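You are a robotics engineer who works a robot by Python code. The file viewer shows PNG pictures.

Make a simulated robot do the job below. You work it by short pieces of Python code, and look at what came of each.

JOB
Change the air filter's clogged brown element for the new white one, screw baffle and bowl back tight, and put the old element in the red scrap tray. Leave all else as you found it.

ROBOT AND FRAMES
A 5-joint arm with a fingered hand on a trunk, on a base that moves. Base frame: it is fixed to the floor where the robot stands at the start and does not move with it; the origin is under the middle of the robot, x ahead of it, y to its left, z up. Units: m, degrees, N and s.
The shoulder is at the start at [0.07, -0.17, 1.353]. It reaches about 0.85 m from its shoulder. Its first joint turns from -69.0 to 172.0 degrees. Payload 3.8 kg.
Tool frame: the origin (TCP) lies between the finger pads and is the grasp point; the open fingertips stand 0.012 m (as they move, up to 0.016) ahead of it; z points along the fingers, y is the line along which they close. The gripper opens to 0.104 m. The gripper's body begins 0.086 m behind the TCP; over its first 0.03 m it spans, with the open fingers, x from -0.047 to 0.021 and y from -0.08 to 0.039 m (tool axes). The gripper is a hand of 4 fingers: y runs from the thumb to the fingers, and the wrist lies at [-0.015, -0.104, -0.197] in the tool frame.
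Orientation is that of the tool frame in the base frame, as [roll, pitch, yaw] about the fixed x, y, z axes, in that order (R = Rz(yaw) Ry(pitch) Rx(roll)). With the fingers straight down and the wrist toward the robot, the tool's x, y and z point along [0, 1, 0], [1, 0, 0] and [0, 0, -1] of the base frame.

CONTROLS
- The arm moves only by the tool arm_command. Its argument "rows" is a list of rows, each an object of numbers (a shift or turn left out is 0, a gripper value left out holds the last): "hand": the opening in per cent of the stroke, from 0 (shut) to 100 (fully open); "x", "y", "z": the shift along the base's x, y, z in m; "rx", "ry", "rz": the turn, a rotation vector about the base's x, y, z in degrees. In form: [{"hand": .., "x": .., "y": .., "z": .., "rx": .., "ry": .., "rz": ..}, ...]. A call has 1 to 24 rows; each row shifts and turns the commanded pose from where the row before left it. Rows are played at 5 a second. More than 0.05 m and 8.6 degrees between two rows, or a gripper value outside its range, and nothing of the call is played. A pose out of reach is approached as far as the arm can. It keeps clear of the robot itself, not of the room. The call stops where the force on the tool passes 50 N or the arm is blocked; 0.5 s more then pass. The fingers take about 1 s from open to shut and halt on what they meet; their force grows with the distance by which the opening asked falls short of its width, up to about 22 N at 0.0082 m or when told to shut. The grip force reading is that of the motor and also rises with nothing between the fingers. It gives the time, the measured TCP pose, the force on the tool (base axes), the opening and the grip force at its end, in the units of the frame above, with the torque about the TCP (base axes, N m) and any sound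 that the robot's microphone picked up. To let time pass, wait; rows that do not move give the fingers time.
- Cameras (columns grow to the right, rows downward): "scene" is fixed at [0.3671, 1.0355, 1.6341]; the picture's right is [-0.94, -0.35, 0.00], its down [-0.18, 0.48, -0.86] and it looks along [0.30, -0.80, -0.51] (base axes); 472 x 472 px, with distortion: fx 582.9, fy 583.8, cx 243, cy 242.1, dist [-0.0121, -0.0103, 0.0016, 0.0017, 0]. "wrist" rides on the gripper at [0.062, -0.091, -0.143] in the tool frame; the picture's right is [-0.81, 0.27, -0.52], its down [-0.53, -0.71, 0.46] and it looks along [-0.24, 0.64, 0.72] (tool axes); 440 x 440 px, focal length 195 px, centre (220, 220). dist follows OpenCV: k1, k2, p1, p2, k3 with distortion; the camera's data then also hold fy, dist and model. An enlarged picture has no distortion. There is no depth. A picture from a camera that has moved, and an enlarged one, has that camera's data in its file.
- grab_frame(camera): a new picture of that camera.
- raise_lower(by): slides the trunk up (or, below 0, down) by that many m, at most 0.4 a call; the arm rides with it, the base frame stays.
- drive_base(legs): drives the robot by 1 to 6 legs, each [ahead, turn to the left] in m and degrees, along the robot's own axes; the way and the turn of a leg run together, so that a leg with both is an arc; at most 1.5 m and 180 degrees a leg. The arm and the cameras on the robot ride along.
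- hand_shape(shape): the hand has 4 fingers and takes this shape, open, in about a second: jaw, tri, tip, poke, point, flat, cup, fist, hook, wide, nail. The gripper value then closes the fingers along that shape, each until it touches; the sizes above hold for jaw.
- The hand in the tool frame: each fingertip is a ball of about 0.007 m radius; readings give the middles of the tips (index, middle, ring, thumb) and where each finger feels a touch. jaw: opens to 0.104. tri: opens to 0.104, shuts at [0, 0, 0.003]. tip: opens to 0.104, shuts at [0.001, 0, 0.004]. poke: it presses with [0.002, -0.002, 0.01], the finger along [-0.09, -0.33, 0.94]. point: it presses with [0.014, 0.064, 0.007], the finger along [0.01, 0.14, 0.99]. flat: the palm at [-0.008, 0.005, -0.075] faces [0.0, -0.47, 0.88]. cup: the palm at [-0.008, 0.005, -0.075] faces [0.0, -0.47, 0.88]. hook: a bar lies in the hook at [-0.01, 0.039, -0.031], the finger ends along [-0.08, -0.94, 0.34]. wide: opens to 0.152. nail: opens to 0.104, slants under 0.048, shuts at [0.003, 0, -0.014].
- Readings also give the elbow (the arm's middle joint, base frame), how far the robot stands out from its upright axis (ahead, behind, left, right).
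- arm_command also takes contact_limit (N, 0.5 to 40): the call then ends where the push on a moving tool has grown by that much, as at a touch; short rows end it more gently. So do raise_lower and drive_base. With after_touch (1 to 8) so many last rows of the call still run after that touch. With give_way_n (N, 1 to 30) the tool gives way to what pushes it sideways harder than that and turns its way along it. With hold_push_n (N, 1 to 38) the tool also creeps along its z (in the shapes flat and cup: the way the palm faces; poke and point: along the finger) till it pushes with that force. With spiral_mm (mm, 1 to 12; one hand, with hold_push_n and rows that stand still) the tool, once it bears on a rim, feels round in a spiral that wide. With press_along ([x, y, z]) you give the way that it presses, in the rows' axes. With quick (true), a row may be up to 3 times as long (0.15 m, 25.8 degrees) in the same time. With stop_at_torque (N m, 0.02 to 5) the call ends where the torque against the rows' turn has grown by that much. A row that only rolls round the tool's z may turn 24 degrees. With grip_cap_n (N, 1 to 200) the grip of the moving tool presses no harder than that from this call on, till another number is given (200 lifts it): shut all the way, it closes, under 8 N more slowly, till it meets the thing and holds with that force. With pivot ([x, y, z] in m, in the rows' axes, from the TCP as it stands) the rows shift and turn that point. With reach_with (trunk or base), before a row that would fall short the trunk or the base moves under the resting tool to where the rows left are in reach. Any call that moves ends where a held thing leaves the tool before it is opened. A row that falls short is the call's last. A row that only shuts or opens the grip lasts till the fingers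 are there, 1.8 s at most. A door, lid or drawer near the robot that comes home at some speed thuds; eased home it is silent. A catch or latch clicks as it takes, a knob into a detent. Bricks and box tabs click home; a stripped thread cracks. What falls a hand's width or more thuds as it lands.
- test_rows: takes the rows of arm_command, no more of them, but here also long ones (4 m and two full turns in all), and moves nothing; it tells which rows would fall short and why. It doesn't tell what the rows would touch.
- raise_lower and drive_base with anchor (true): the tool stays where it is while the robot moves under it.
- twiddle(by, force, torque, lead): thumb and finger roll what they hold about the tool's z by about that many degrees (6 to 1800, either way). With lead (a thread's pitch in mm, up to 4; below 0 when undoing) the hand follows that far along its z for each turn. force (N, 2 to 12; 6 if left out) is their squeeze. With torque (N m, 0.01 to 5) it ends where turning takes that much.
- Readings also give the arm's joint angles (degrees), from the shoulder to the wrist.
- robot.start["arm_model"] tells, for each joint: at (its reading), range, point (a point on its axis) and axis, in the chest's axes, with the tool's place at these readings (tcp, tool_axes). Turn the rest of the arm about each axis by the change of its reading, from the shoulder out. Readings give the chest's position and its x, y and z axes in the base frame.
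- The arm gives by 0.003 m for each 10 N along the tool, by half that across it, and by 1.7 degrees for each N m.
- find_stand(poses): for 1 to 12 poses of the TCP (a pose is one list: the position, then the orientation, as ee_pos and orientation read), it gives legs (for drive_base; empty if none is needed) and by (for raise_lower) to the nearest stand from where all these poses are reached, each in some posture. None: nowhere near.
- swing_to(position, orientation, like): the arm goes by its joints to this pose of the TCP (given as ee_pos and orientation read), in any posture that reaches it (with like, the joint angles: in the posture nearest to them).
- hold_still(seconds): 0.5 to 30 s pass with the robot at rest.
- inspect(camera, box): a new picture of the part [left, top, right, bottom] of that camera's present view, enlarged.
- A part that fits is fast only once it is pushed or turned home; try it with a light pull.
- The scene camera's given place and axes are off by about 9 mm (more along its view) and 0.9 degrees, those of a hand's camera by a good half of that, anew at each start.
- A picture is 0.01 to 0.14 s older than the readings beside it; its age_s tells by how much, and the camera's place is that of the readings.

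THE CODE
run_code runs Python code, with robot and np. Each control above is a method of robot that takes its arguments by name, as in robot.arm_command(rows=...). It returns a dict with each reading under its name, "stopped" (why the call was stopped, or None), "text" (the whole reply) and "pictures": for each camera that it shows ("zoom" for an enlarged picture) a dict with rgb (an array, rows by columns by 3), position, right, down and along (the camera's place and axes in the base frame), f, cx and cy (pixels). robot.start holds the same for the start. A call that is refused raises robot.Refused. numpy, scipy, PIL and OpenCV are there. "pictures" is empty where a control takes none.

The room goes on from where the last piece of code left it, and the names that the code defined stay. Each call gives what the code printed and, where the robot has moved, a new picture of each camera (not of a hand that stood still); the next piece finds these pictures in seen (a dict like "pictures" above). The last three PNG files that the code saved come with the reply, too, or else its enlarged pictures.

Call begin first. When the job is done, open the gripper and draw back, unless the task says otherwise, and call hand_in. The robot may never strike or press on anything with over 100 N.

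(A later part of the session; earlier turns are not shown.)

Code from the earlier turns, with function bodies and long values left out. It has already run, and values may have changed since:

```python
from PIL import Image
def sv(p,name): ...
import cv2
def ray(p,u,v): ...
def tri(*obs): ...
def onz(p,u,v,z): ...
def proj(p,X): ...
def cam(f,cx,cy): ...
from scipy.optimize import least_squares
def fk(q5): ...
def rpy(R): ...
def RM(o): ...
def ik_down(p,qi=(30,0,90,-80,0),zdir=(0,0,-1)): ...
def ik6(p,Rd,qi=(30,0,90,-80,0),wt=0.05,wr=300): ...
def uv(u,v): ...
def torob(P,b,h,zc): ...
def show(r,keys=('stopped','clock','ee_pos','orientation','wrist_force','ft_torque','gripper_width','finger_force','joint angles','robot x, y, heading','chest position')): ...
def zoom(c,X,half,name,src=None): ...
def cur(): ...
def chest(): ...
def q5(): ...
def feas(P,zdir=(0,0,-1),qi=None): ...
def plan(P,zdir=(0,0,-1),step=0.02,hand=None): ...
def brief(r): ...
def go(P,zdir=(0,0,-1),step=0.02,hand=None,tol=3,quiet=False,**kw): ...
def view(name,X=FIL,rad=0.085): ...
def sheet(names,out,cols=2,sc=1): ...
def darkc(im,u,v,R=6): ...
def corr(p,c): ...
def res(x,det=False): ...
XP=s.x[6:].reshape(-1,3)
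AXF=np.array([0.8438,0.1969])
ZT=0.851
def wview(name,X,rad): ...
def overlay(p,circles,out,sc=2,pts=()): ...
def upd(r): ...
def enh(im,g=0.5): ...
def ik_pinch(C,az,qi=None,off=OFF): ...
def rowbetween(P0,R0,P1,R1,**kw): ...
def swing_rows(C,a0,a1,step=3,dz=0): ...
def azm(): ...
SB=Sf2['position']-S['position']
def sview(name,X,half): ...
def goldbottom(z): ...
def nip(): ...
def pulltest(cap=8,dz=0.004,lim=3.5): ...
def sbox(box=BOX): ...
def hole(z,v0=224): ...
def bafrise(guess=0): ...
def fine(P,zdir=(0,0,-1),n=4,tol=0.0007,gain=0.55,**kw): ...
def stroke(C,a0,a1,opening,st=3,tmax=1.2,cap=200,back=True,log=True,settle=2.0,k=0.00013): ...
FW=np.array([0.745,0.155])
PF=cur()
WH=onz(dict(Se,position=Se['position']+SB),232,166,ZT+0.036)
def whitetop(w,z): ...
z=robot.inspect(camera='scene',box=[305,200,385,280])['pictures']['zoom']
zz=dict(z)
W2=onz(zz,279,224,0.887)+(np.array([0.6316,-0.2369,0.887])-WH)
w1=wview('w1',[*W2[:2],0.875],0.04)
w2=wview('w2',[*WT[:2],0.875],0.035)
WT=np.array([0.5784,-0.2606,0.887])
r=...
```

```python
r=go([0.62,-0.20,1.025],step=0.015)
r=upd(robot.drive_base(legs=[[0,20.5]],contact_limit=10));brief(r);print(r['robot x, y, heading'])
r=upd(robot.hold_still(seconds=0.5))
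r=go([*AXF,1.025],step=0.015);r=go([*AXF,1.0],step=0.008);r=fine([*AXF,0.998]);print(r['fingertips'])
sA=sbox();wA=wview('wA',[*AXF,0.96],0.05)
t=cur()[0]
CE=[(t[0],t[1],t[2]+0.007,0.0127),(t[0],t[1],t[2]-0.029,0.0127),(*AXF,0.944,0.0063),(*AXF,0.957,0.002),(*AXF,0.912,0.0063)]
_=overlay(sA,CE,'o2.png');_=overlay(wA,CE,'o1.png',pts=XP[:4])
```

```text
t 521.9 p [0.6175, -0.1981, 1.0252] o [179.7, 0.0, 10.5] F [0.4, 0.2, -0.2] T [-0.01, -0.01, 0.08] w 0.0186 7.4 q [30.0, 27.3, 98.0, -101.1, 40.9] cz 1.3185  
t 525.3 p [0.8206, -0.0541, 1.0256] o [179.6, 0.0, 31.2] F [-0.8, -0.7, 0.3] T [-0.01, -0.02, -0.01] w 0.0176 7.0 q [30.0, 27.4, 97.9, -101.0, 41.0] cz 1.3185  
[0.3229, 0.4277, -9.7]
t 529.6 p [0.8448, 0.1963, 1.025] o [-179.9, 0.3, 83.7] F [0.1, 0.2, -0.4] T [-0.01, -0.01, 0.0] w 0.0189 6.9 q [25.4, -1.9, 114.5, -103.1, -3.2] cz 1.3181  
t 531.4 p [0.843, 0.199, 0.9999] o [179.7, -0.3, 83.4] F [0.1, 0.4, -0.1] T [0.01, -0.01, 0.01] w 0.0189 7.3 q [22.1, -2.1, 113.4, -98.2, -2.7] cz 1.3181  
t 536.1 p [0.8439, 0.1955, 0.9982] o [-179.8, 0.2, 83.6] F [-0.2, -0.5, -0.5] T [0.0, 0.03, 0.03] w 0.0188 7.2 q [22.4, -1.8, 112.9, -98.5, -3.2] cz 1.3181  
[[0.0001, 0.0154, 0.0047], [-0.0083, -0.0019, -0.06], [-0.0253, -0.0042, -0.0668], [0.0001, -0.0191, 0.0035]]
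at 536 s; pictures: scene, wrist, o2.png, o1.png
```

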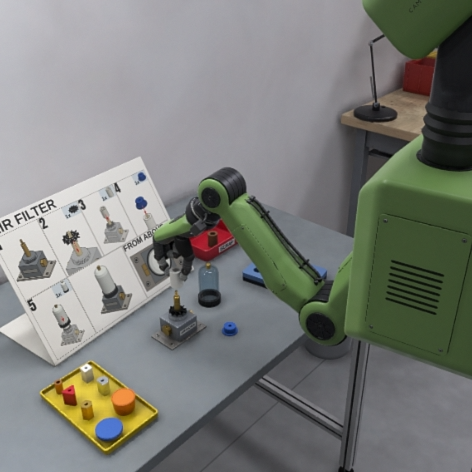

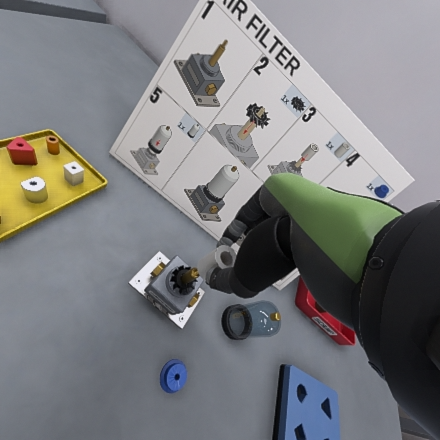

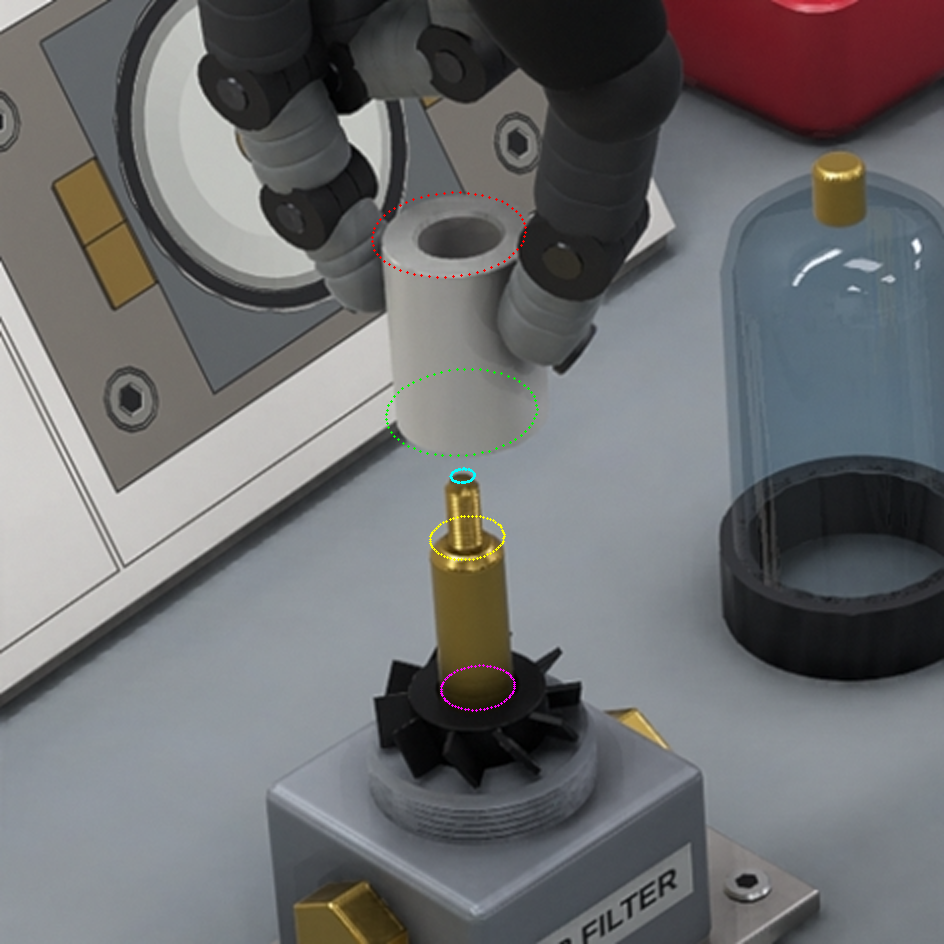

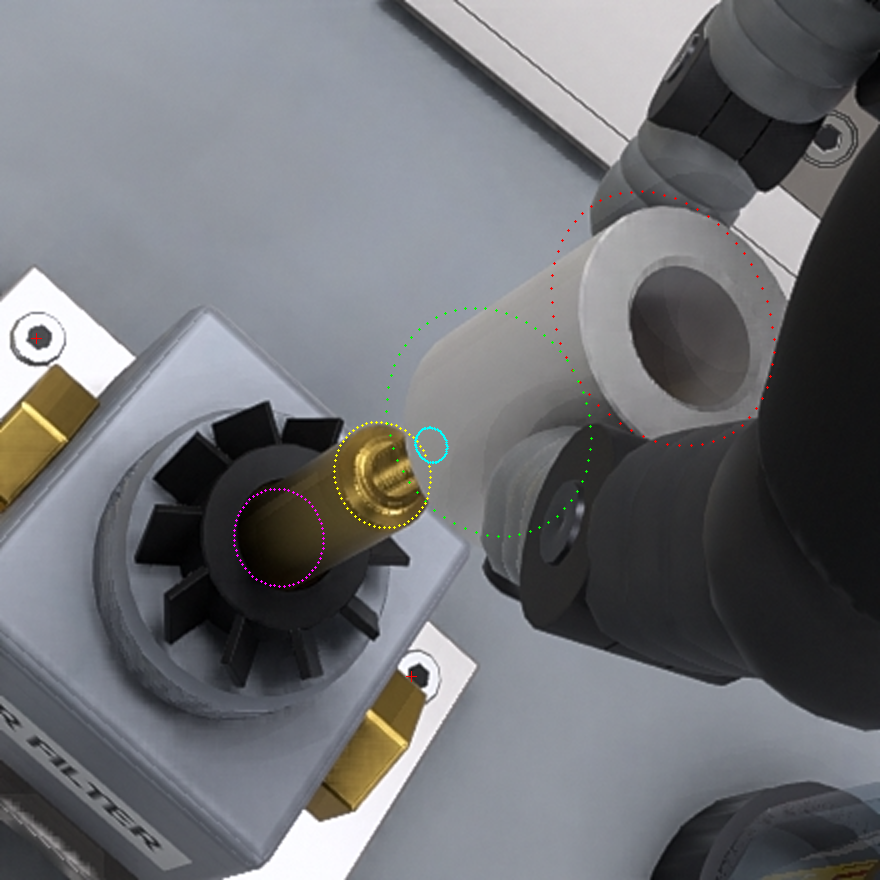

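```python
Xt,e=tri((sA,461/2,236/2),(wA,690/2,337/2));print(Xt,e,Xt-t)
print(onz(wA,690/2,337/2,t[2]+0.007)-t)
off=(Xt-t)[:2]
tgt=AXF-off;print(tgt)
r=go([*tgt,0.985],step=0.004,contact_limit=2);r=fine([*tgt,0.979],contact_limit=2)
sA=sbox();wA=wview('wA',[*AXF,0.955],0.04);t=cur()[0]
CE=[(*AXF,t[2]+0.007,0.0127),(*AXF,t[2]-0.029,0.0127),(*AXF,0.943,0.0063)]
_=overlay(sA,CE,'o2.png');_=overlay(wA,CE,'o1.png',pts=XP[:4])
```

```text
[0.8445 0.1907 1.002 ] [0.0002 0.0002] [ 0.0006 -0.0048  0.0038]
[-0.0011 -0.003   0.007 ]
[0.8432 0.2017]
t 537.3 p [0.8434, 0.2029, 0.9854] o [-179.9, -0.2, 84.4] F [0.0, 0.7, 0.6] T [-0.02, 0.0, 0.02] w 0.0185 7.0 q [21.0, -2.7, 111.8, -96.2, -3.9] cz 1.3181  
t 541.9 p [0.8438, 0.202, 0.979] o [180.0, 0.1, 84.4] F [-0.1, 1.1, -0.5] T [0.0, 0.01, -0.03] w 0.0177 6.7 q [20.2, -2.5, 111.4, -94.7, -4.1] cz 1.3181
at 542 s; pictures: scene, wrist, o2.png, o1.png
```

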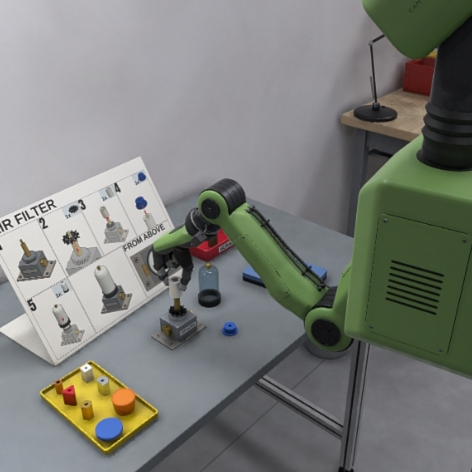

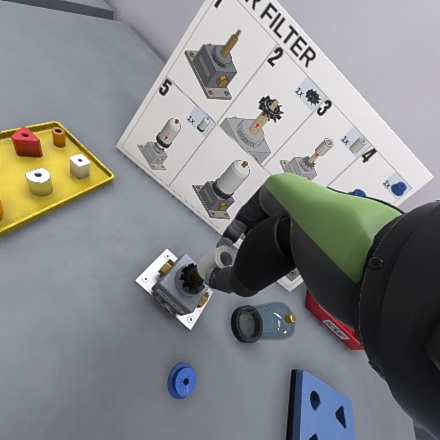

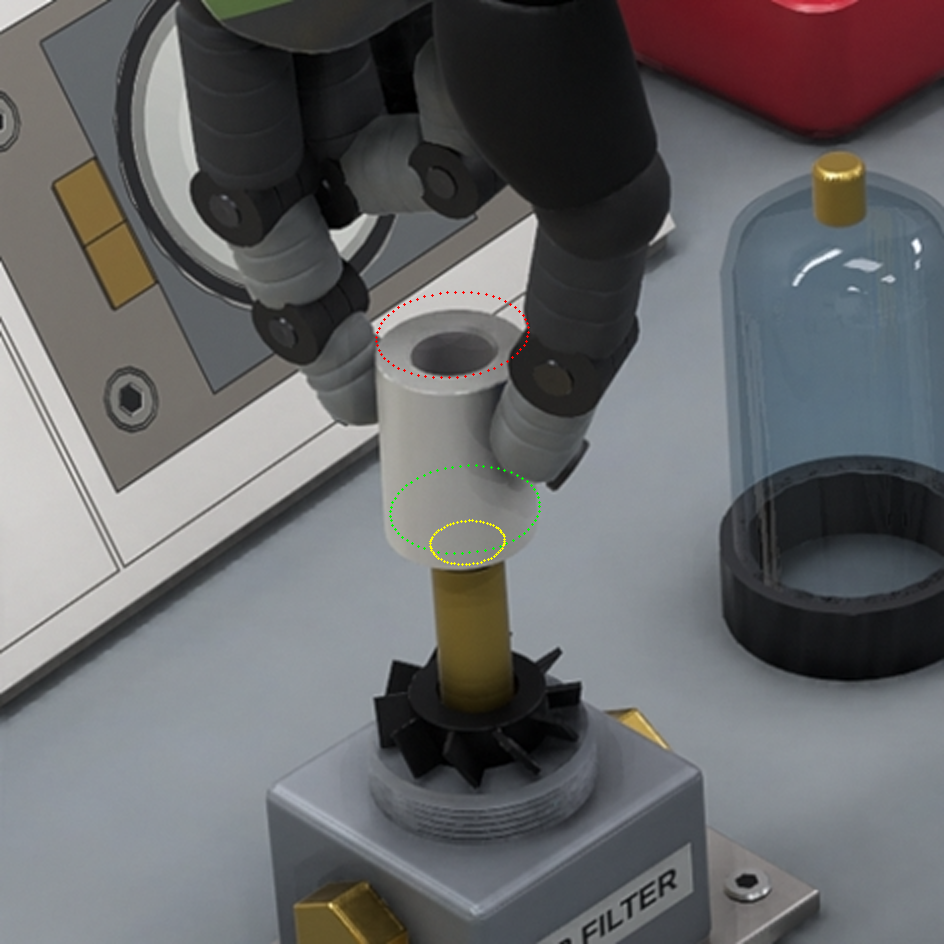

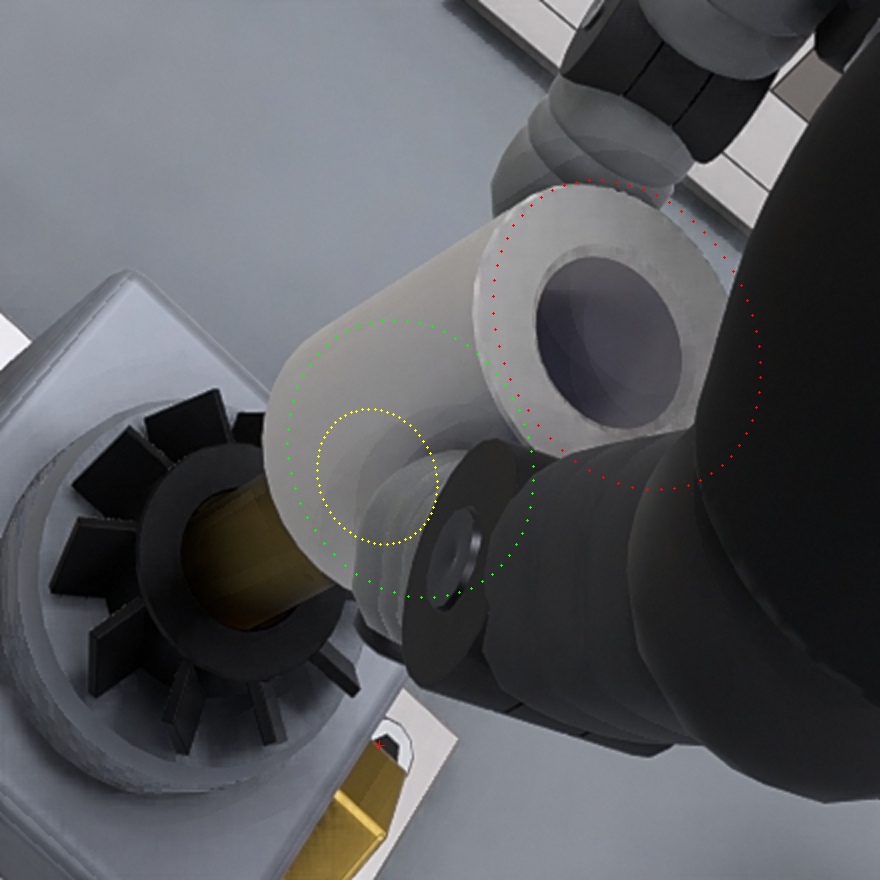

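```python
Xt,e=tri((sA,452/2,352/2),(wA,608/2,340/2));print(Xt,e,Xt-t,Xt[:2]-AXF)
d=AXF-Xt[:2]
r=upd(robot.arm_command(rows=[{'x':float(d[0])*0.8,'y':float(d[1])*0.8},{},{}]));brief(r)
p=cur()[0]
r=go([p[0],p[1],0.955],step=0.002,contact_limit=2.0);print(r.get('mean force'))
sA=sbox();sv(sA,'b1.png');sv(wview('wA',[*AXF,0.945],0.04),'w.png')
```

```text
[0.8442 0.1968 0.9823] [0. 0.] [ 0.0004 -0.0052  0.0033] [ 0.0004 -0.0001]
t 542.5 p [0.8439, 0.2024, 0.9793] o [180.0, 0.0, 84.5] F [0.2, -0.6, -0.5] T [0.01, 0.0, 0.02] w 0.0177 7.1 q [20.1, -2.6, 111.5, -94.6, -4.1] cz 1.3181  
t 545.4 p [0.8441, 0.2022, 0.9594] o [179.9, 0.1, 84.5] F [0.5, 0.1, -0.2] T [-0.01, 0.01, -0.02] w 0.0178 7.0 q [18.4, -2.6, 109.5, -90.9, -4.2] cz 1.318 STOP stopped in row 12: the force on the tool changed by as much as was asked; the commanded pose now lies on the row's line, as far along as the tool got
None
at 545 s; pictures: scene, wrist, b1.png, w.png
```

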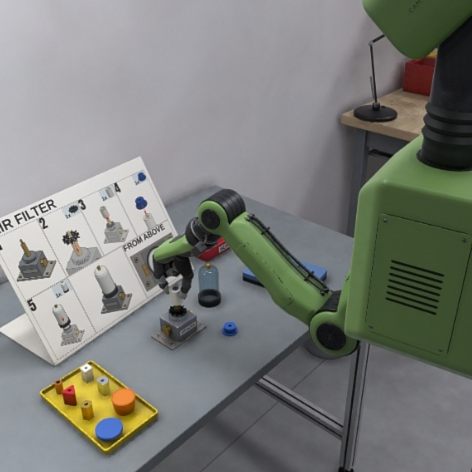

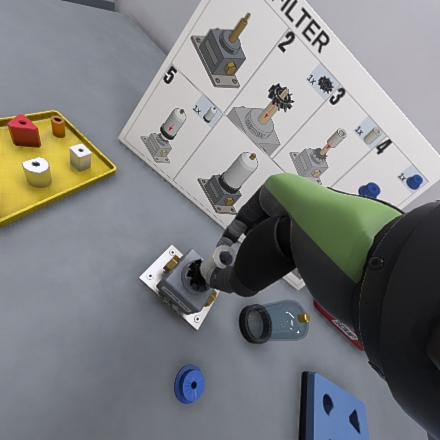

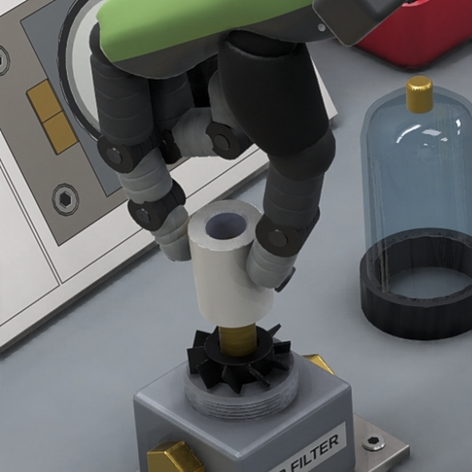

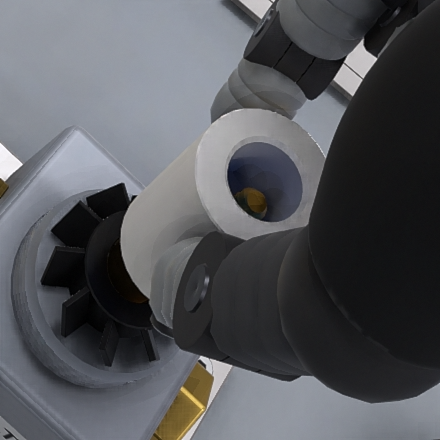

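```python
p=cur()[0]
r=go([p[0],p[1],0.940],step=0.002,contact_limit=3.0)
r=upd(robot.hold_still(seconds=0.6));brief(r);print(r['mean force'])
r=upd(robot.arm_command(rows=[{'hand':32},{},{'hand':44},{}]))
p=cur()[0];r=go([p[0],p[1],0.995],step=0.008)
r=upd(robot.hold_still(seconds=0.6))
sA=sbox();wA=wview('wA',[*AXF,0.935],0.04)
CE=[(*AXF,0.948,0.0127),(*AXF,0.912,0.0127),(*AXF,0.957,0.002)]
_=overlay(sA,CE,'o2.png');_=overlay(wA,CE,'o1.png',pts=XP[:4])
```

```text
t 548.2 p [0.8441, 0.2015, 0.9425] o [179.9, 0.1, 84.4] F [0.4, -1.8, 0.3] T [-0.02, -0.02, 0.0] w 0.0178 6.9 q [16.9, -2.5, 107.8, -87.7, -4.2] cz 1.3199 STOP stopped in row 10: the force on the tool changed by as much as was asked; the commanded pose now lies on the row's line, as far along as the tool got
t 548.8 p [0.8441, 0.2016, 0.9426] o [180.0, 0.1, 84.4] F [1.9, -2.3, 1.4] T [0.02, 0.01, -0.01] w 0.0178 7.0 q [16.9, -2.5, 107.8, -87.7, -4.2] cz 1.32  
[0.98, -2.06, 1.37]
t 553.1 p [0.8454, 0.2024, 0.9953] o [179.9, -0.1, 84.5] F [-0.4, 0.2, -0.1] T [0.0, 0.0, 0.03] w 0.043 0.1 q [21.9, -2.7, 112.6, -97.5, -4.0] cz 1.32
at 554 s; pictures: scene, wrist, o2.png, o1.png
```

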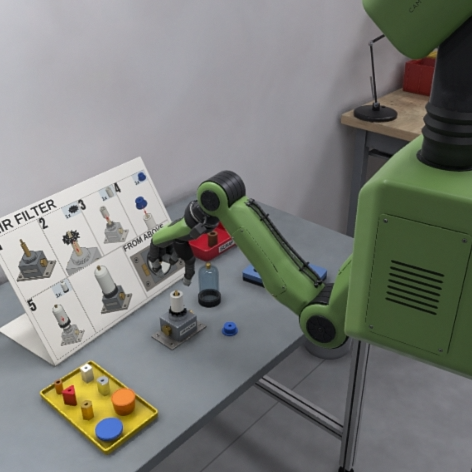

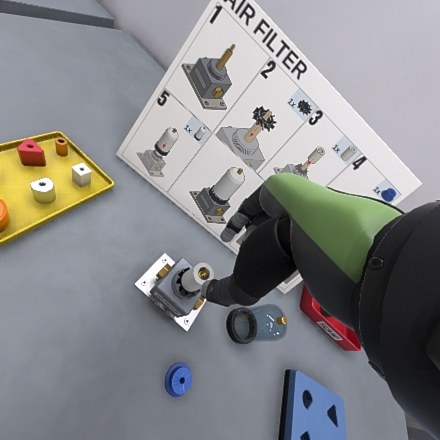

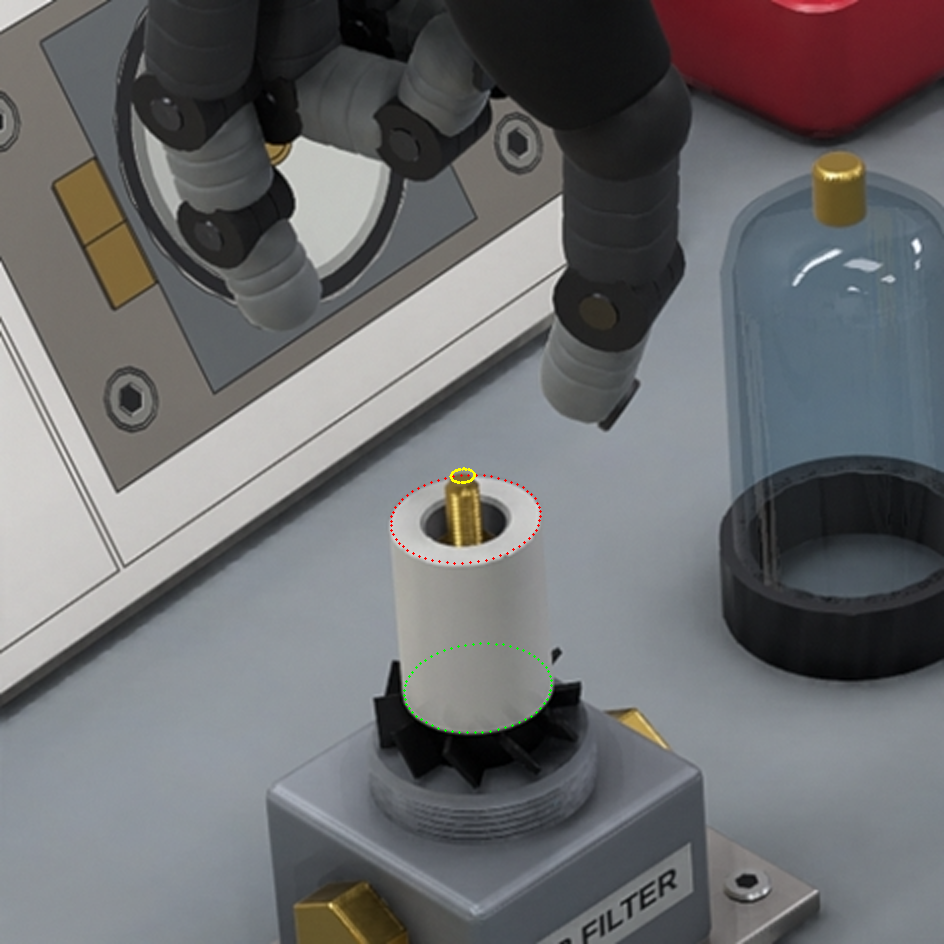

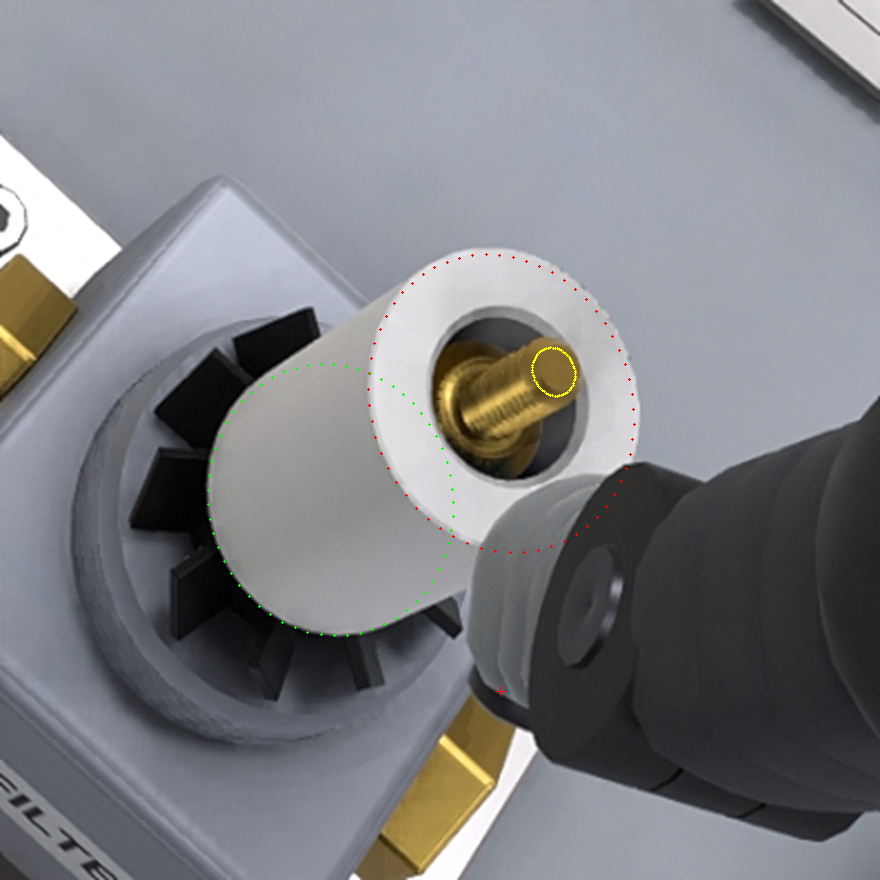

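```python
r=go([0.78,0.17,1.01],step=0.015)
r=upd(robot.hand_shape(shape='tri'));print(r['fingertips'])
r=go([*PF[0][:2],0.95],step=0.012,hand=44)
r=go([*PF[0][:2],0.90],step=0.01);r=fine([*PF[0][:2],0.90]);print(r['fingertips'])
w=wview('w',[*PF[0][:2],0.862],0.04);s_=sview('s',[*FW,0.875],35)
CE=[(*PF[0][:2],ZT+0.0161,0.0125),(*PF[0][:2],ZT+0.0161,0.003),(*PF[0][:2],ZT,0.0165)]
_=overlay(w,CE,'o1.png')
```

```text
t 555.7 p [0.7814, 0.1676, 1.0101] o [180.0, 0.1, 74.3] F [-0.4, -0.9, 0.6] T [0.01, 0.01, -0.03] w 0.043 0.0 q [15.9, 4.0, 126.2, -105.2, 6.3] cz 1.32  
[[0.0087, 0.0579, 0.0027], [-0.0096, 0.052, 0.0053], [-0.025, -0.0074, -0.0554], [-0.0001, -0.0596, 0.0009]]
t 558.5 p [0.7449, 0.1543, 0.9502] o [180.0, -0.1, 69.8] F [0.1, 0.0, 0.7] T [0.01, 0.04, 0.0] w 0.0445 0.0 q [3.6, 7.5, 127.4, -94.6, 12.7] cz 1.32  
t 560.3 p [0.7433, 0.1554, 0.8992] o [-179.9, -0.1, 70.7] F [1.0, -0.2, 0.0] T [-0.03, 0.01, 0.01] w 0.0452 0.1 q [-1.1, 7.0, 121.2, -83.8, 12.0] cz 1.32  
t 564.4 p [0.746, 0.154, 0.8994] o [179.7, 0.1, 70.9] F [-0.4, 0.3, 0.8] T [-0.02, -0.01, 0.01] w 0.0452 0.1 q [-0.9, 7.1, 121.0, -83.5, 11.7] cz 1.32  
[[0.0086, 0.0299, 0.0043], [-0.0091, 0.0295, 0.0041], [-0.025, -0.0074, -0.0554], [-0.0001, -0.0308, 0.0034]]
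at 564 s; pictures: scene, wrist, s.png, o1.png
```

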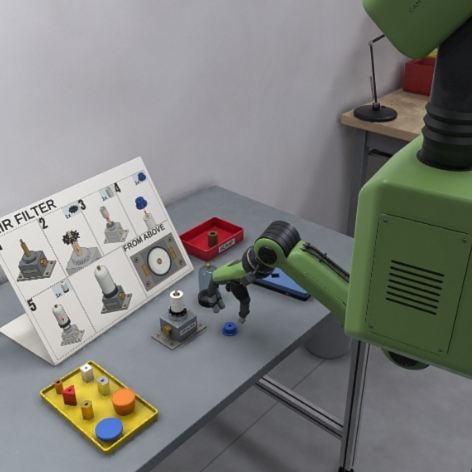

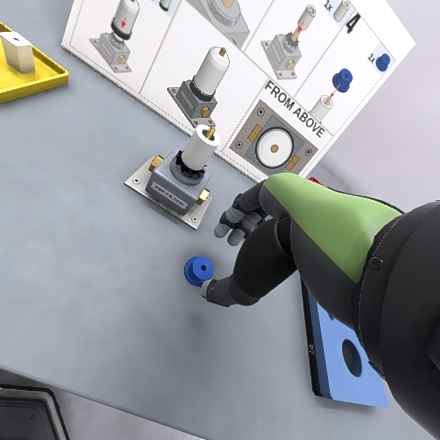

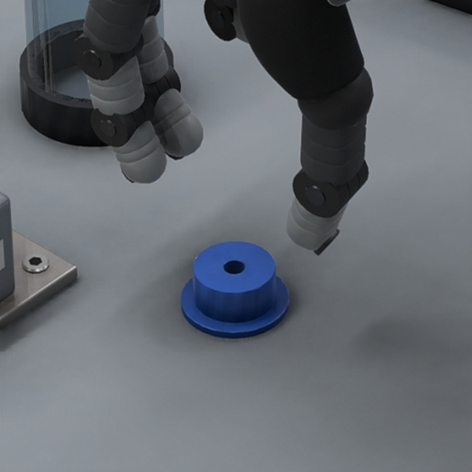

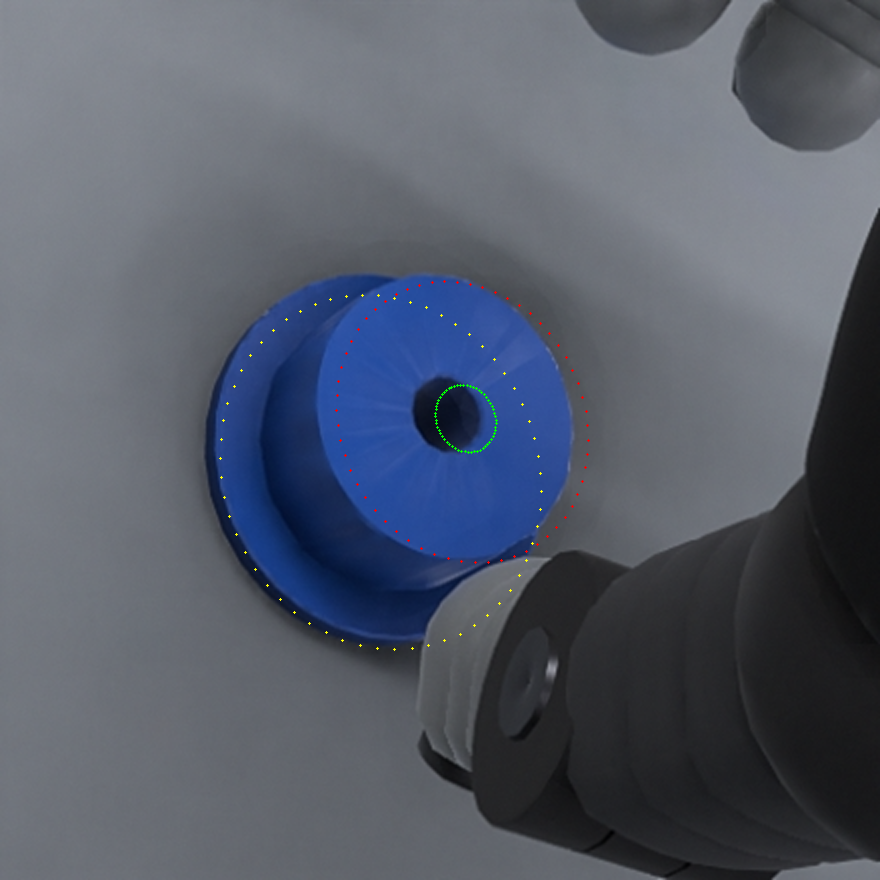

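```python
BF=onz(w,447/2,414/2,ZT+0.0161);print(BF)
r=go([*BF[:2],0.8655],step=0.005,contact_limit=3);r=fine([*BF[:2],0.8655],contact_limit=3)
r=upd(robot.arm_command(rows=[{'hand':0},{},{}],grip_cap_n=7));brief(r);print(r['fingertips'],r.get('touch'),r['mean force'])
GF2=cur();wa=wview('wa',cur()[0],0.035)
p=cur()[0];r=go(p+[0,0,0.03],step=0.005);r=upd(robot.hold_still(seconds=0.7));print(r['fingertips'],r.get('touch'))
wb=wview('wb',cur()[0],0.035);sview('s',cur()[0],30)
sheet(['wa','wb','s'],'s1.png',cols=3)
```

```text
[0.7448 0.1566 0.8671]
t 566.2 p [0.7429, 0.1585, 0.8661] o [-179.7, 0.0, 72.3] F [-0.4, -0.2, -0.8] T [0.01, -0.03, 0.02] w 0.0452 0.1 q [-3.0, 6.3, 116.2, -77.0, 10.4] cz 1.32  
t 570.5 p [0.745, 0.1575, 0.8671] o [179.8, 0.0, 72.0] F [0.2, 0.2, -0.1] T [0.02, -0.03, 0.02] w 0.0452 0.1 q [-3.0, 6.3, 116.2, -76.4, 10.7] cz 1.32  
t 572.6 p [0.745, 0.1575, 0.8669] o [179.8, 0.0, 72.0] F [0.2, 0.8, 0.0] T [-0.03, 0.0, 0.01] w 0.0175 5.3 q [-3.0, 6.3, 116.2, -76.4, 10.7] cz 1.32  
[[0.0087, 0.0133, 0.0033], [-0.0093, 0.0164, 0.0034], [-0.0247, -0.0077, -0.0605], [0.0005, -0.0196, 0.0027]] [[0.0054, 0.0094, 0.0037], [-0.0071, 0.0104, 0.004], None, [-0.0005, -0.0121, 0.0036]] [-0.06, 0.17, 0.2]
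t 574.5 p [0.7442, 0.1574, 0.895] o [179.8, 0.0, 72.1] F [0.1, -0.3, 0.3] T [0.03, 0.0, 0.0] w 0.0165 4.8 q [-1.4, 6.4, 120.8, -82.7, 10.6] cz 1.32  
[[0.0087, 0.0133, 0.0033], [-0.0076, 0.0162, 0.0042], [-0.0252, -0.005, -0.0647], [0.0009, -0.0191, 0.0029]] [[0.0056, 0.0087, 0.0043], [-0.0065, 0.0108, 0.0037], None, [0.0002, -0.0133, 0.003]]
at 575 s; pictures: scene, wrist, s.png, s1.png
```

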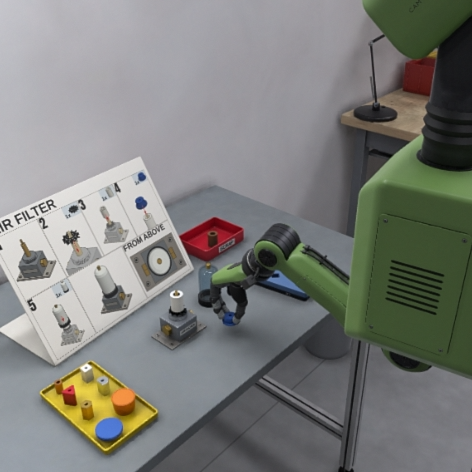

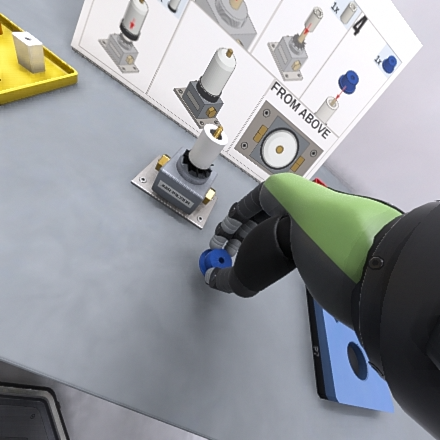

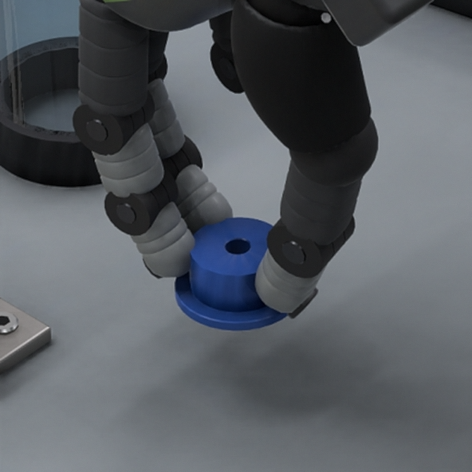

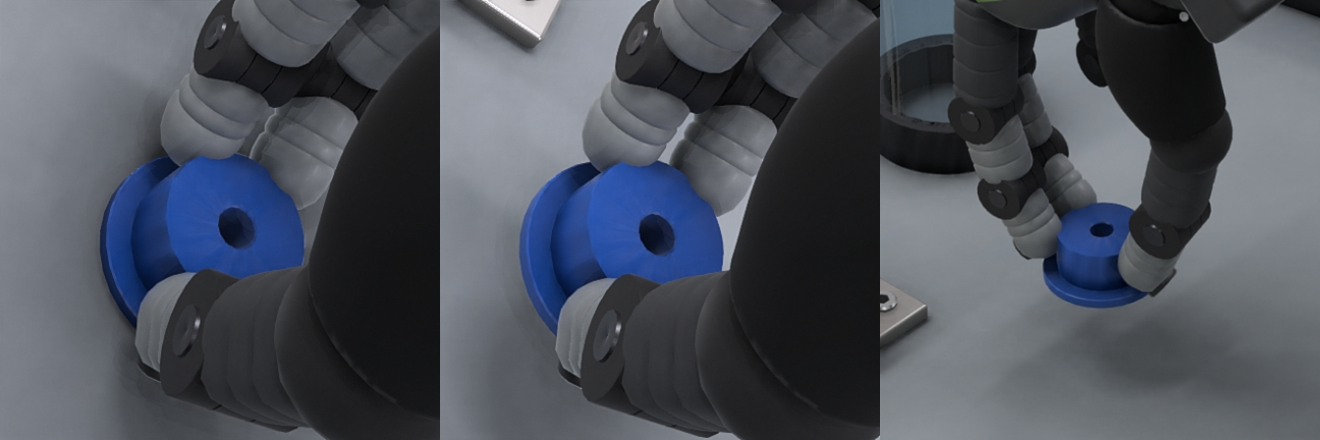

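```python
r=go([*BF[:2],0.99],step=0.015)
r=go([*AXF,0.99],step=0.015);r=fine([*AXF,0.982]);print(r['fingertips'])
def pair(zc,half=20,rad=0.03):
    s=sview('ps',[*AXF,zc],half);w=wview('pw',[*AXF,zc],rad);return s,w
sA,wA=pair(0.968);t=cur()[0]
CE=[(*AXF,t[2]+0.0002,0.0125),(*AXF,t[2]+0.0002,0.003),(*AXF,t[2]-0.013,0.0165),(*AXF,t[2]-0.016,0.0165),(*AXF,0.957,0.002)]
_=overlay(sA,CE,'o2.png');_=overlay(wA,CE,'o1.png')
```

```text
t 577.2 p [0.7469, 0.156, 0.9915] o [-179.7, 0.0, 69.5] F [-0.1, 0.1, -0.5] T [0.0, -0.01, 0.0] w 0.0167 5.6 q [9.3, 7.3, 131.2, -104.5, 12.0] cz 1.32  
t 579.3 p [0.8427, 0.198, 0.989] o [-180.0, -0.3, 83.3] F [-0.6, 0.1, 0.2] T [0.02, -0.02, 0.0] w 0.0163 6.6 q [21.1, -2.0, 112.4, -96.6, -2.9] cz 1.32  
t 581.9 p [0.8439, 0.1966, 0.9822] o [-180.0, 0.0, 83.2] F [0.3, 0.3, -0.8] T [0.04, 0.0, 0.02] w 0.0158 7.0 q [20.6, -1.9, 111.7, -95.3, -2.8] cz 1.32  
[[0.0092, 0.0127, 0.0043], [-0.0094, 0.0143, 0.0038], [-0.0248, -0.0046, -0.0661], [0.0001, -0.0188, 0.0028]]
at 582 s; pictures: scene, wrist, ps.png, o2.png, o1.png
```

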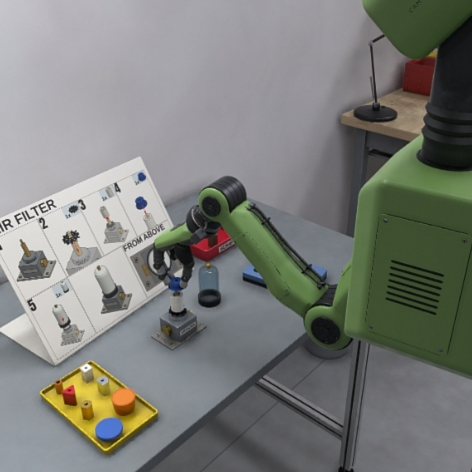

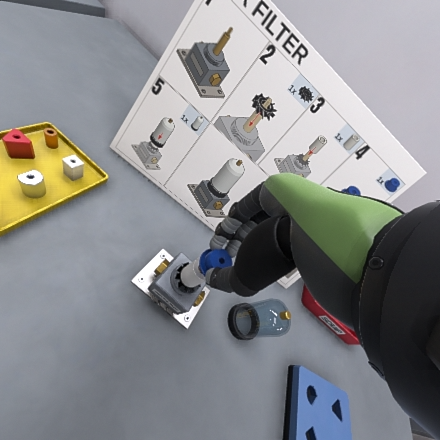

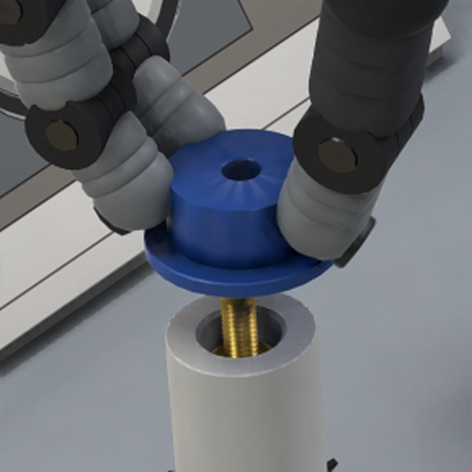

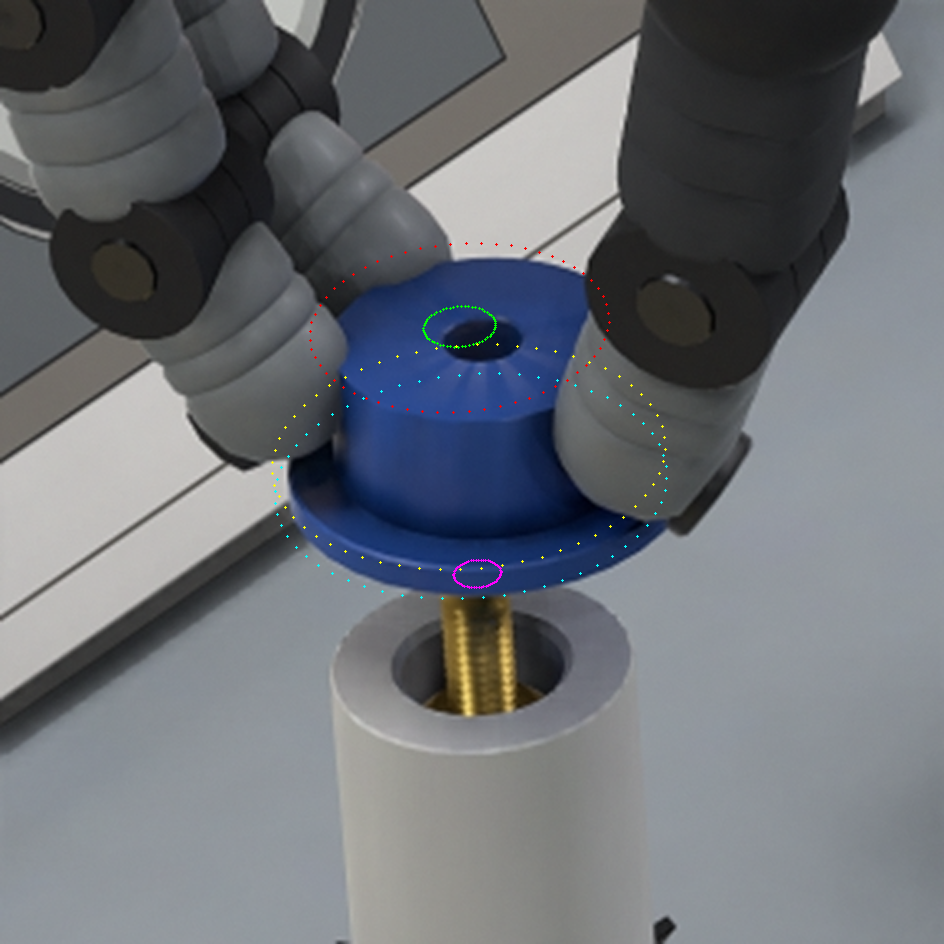

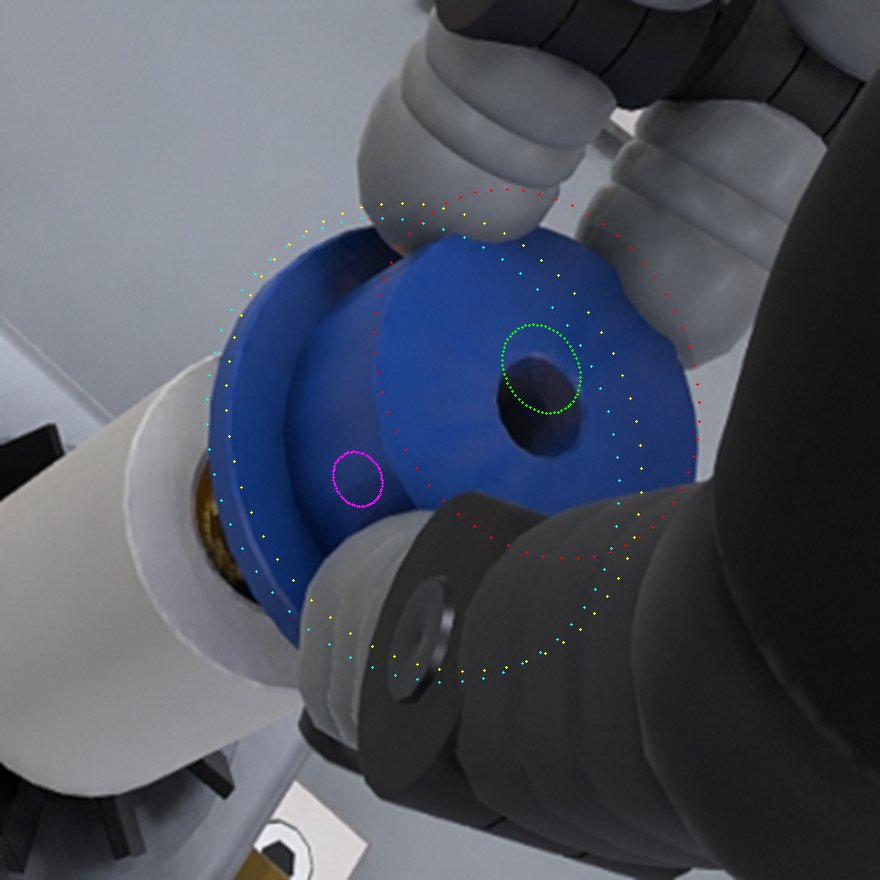

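```python
def basis(tx,ty):
    n=np.array([tx,ty,1.0]);n/=np.linalg.norm(n);a=np.cross([0,1,0],n);a/=np.linalg.norm(a);return a,np.cross(n,a),n
def circ(x,h,rr,N=240):
    a,b,n=basis(x[3],x[4]);th=np.linspace(0,2*np.pi,N,endpoint=False)
    return x[:3]+n*h+rr*(np.outer(np.cos(th),a)+np.outer(np.sin(th),b))
def projN(p,X):
    d=X-p['position'];z=d@p['along'];return np.c_[p['cx']+p['f']*(d@p['right'])/z,p['cy']+p['f']*(d@p['down'])/z]
def fitpose(obs,x0,sc=2):
    def f(x):
        out=[]
        for p,h,rr,pts in obs:
            mm=((x[:3]-p['position'])@p['along'])/p['f']*1000
            if rr==0:
                out+=list((projN(p,circ(x,h,0,1))[0]-np.array(pts[0])/sc)*mm*1.5);continue
            C=projN(p,circ(x,h,rr));cc=C.mean(0)
            for q in pts:
                q=np.array(q)/sc;i=np.argmin(((C-q)**2).sum(1));tg=C[(i+1)%len(C)]-C[i-1];nn=np.array([tg[1],-tg[0]])/np.linalg.norm(tg)
                out.append((q-C[i])@nn*mm)
        return np.array(out)
    s=least_squares(f,x0,x_scale=[.001,.001,.001,.05,.05],diff_step=None,loss='soft_l1',f_scale=0.3);return s.x,np.sqrt(np.mean(s.fun**2))
obs=[(sA,0.0161,0,[(483,339)]),(sA,0.0161,0.0125,[(500,258),(560,270),(380,288),(480,422),(550,411)]),
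(sA,0,0.0165,[(292,500),(330,549),(400,583),(480,597),(560,590),(640,548)]),
(wA,0.0161,0,[(540,405)]),(wA,0.0161,0.0125,[(381,370),(400,290),(560,235),(697,440),(685,370),(405,490)]),
(wA,0,0.0165,[(211,420),(222,345),(290,643),(222,520)]),(wA,0.003,0.0165,[(300,255),(370,226)])]
x,e=fitpose(obs,np.array([*AXF,t[2]-0.016,0,0]));print(x[:3],x[:2]-AXF,np.degrees(x[3:]),e,x[:3]-t)
# element top as a reference in the same views
obs2=[(sA,0,0.0127,[(332,672),(633,655),(480,752),(380,728),(590,722)]),(wA,0,0.0127,[(125,490),(150,400),(160,610),(230,675),(200,360)])]
def fit2(obs):
    return least_squares(lambda y:np.array([(lambda C,q:np.sqrt(((C-q)**2).sum(1)).min())(projN(p,circ(np.r_[y,0,0],h,rr,2000)),np.array(q)/2)*((y-p['position'])@p['along'])/p['f']*1000 for p,h,rr,pts in obs for q in pts]),[*AXF,0.948],x_scale=.001).x
print(fit2(obs2))
```

```text
[0.8427 0.1964 0.9649] [-0.0011 -0.0005] [-1.7411 -2.7226] 0.45266657172992897 [-0.0012 -0.0002 -0.0173]
[0.8426 0.199  0.9495]
at 582 s; pictures: none, as the robot has not moved
```

```python
def ov2(p,Cs,out,sc=2):
    im=cv2.resize(p['rgb'],None,fx=sc,fy=sc,interpolation=cv2.INTER_CUBIC).copy()
    cols=[(255,0,0),(0,255,0),(255,255,0),(0,255,255),(255,0,255),(255,128,0),(255,255,255)]
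    for i,C in enumerate(Cs):
        for u,v in projN(p,C)*sc: cv2.circle(im,(int(u),int(v)),1,cols[i%7],-1)
    Image.fromarray(im).save(out)
xe=np.array([*AXF,0.948,0,0])
Cs=[circ(x,0.0161,0.0125,60),circ(x,0.0161,0.0032,30),circ(x,0,0.0165,60),circ(xe,0,0.0127,60),circ(xe,0,0.0075,40)]
ov2(sA,Cs,'o2.png');ov2(wA,Cs,'o1.png')
```

```text
at 582 s; pictures: o2.png, o1.png
```

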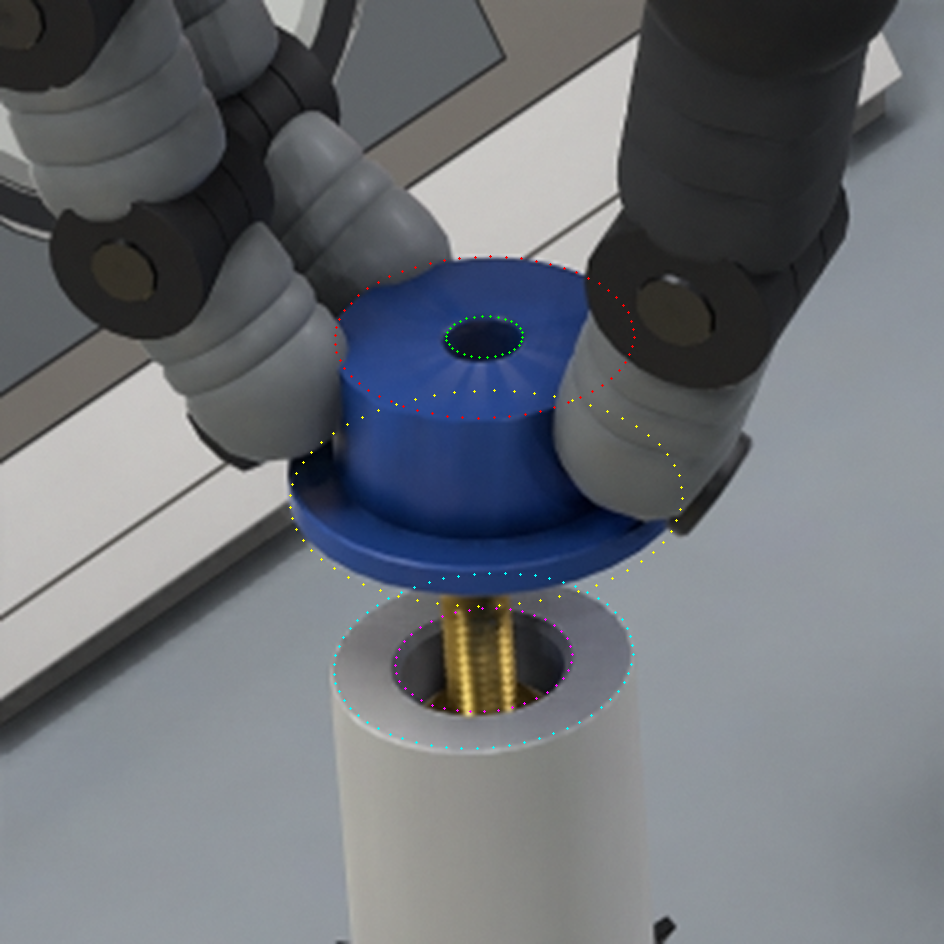

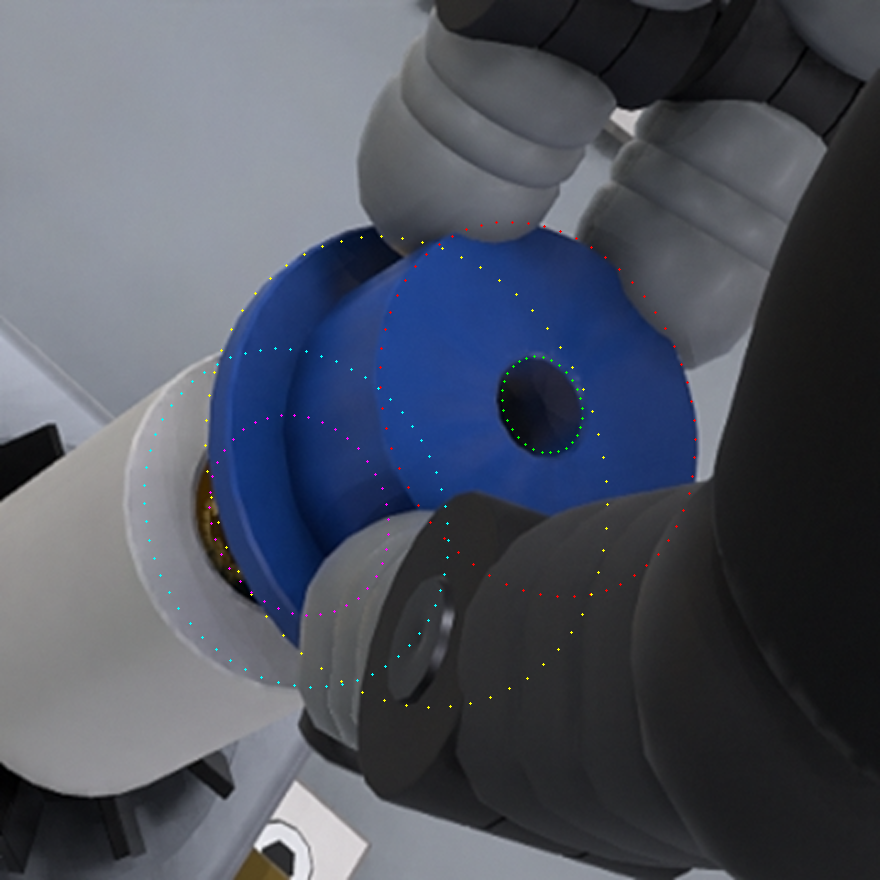

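```python
HB=0.0153
def shiftcam(p,pts,xe=xe,rr=0.0127):
    def mk(d):
        q=dict(p);q['position']=p['position']+d[0]*p['right']+d[1]*p['down'];return q
    def f(d):
        C=projN(mk(d),circ(xe,0,rr,720));out=[]
        for q in pts:
            q=np.array(q)/2;i=np.argmin(((C-q)**2).sum(1));tg=C[(i+1)%len(C)]-C[i-1];out.append((q-C[i])@np.array([tg[1],-tg[0]])/np.linalg.norm(tg))
        return out
    s=least_squares(f,[0,0],x_scale=.001);print('shift',s.x*1000,np.round(s.fun,1));return mk(s.x)
wA2=shiftcam(wA,[(125,490),(150,400),(160,610),(230,672),(200,360),(285,687)])
sA2=shiftcam(sA,[(332,672),(633,655),(480,752),(380,730),(590,724)])
obs=[(sA2,HB,0,[(483,339)]),(sA2,HB,0.0125,[(500,258),(560,270),(480,422),(550,411)]),
(sA2,0,0.0166,[(292,500),(330,549),(400,583),(480,597),(560,590),(640,548)]),
(wA2,HB,0,[(540,405)]),(wA2,HB,0.0125,[(381,370),(400,290),(560,235),(697,440),(685,370),(405,490)]),
(wA2,0,0.0166,[(211,420),(222,345),(290,643),(222,520)]),(wA2,0.0025,0.0166,[(300,255),(370,226)])]
x,e=fitpose(obs,np.array([*AXF,t[2]-0.016,0,0]));print(x[:3],x[:2]-AXF,np.degrees(x[3:]),e,x[:3]-t)
```

```text
shift [1.5646 0.1216] [ 1.  -1.2  0.4 -0.4 -0.3 -0.7]
shift [-0.0333 -0.3261] [-1.2  0.3  0.   1.5 -1.6]
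[0.8439 0.1942 0.9644] [ 0.0001 -0.0027] [-2.2496 -2.8209] 0.2838960346675219 [ 0.     -0.0024 -0.0178]
at 582 s; pictures: none, as the robot has not moved
```

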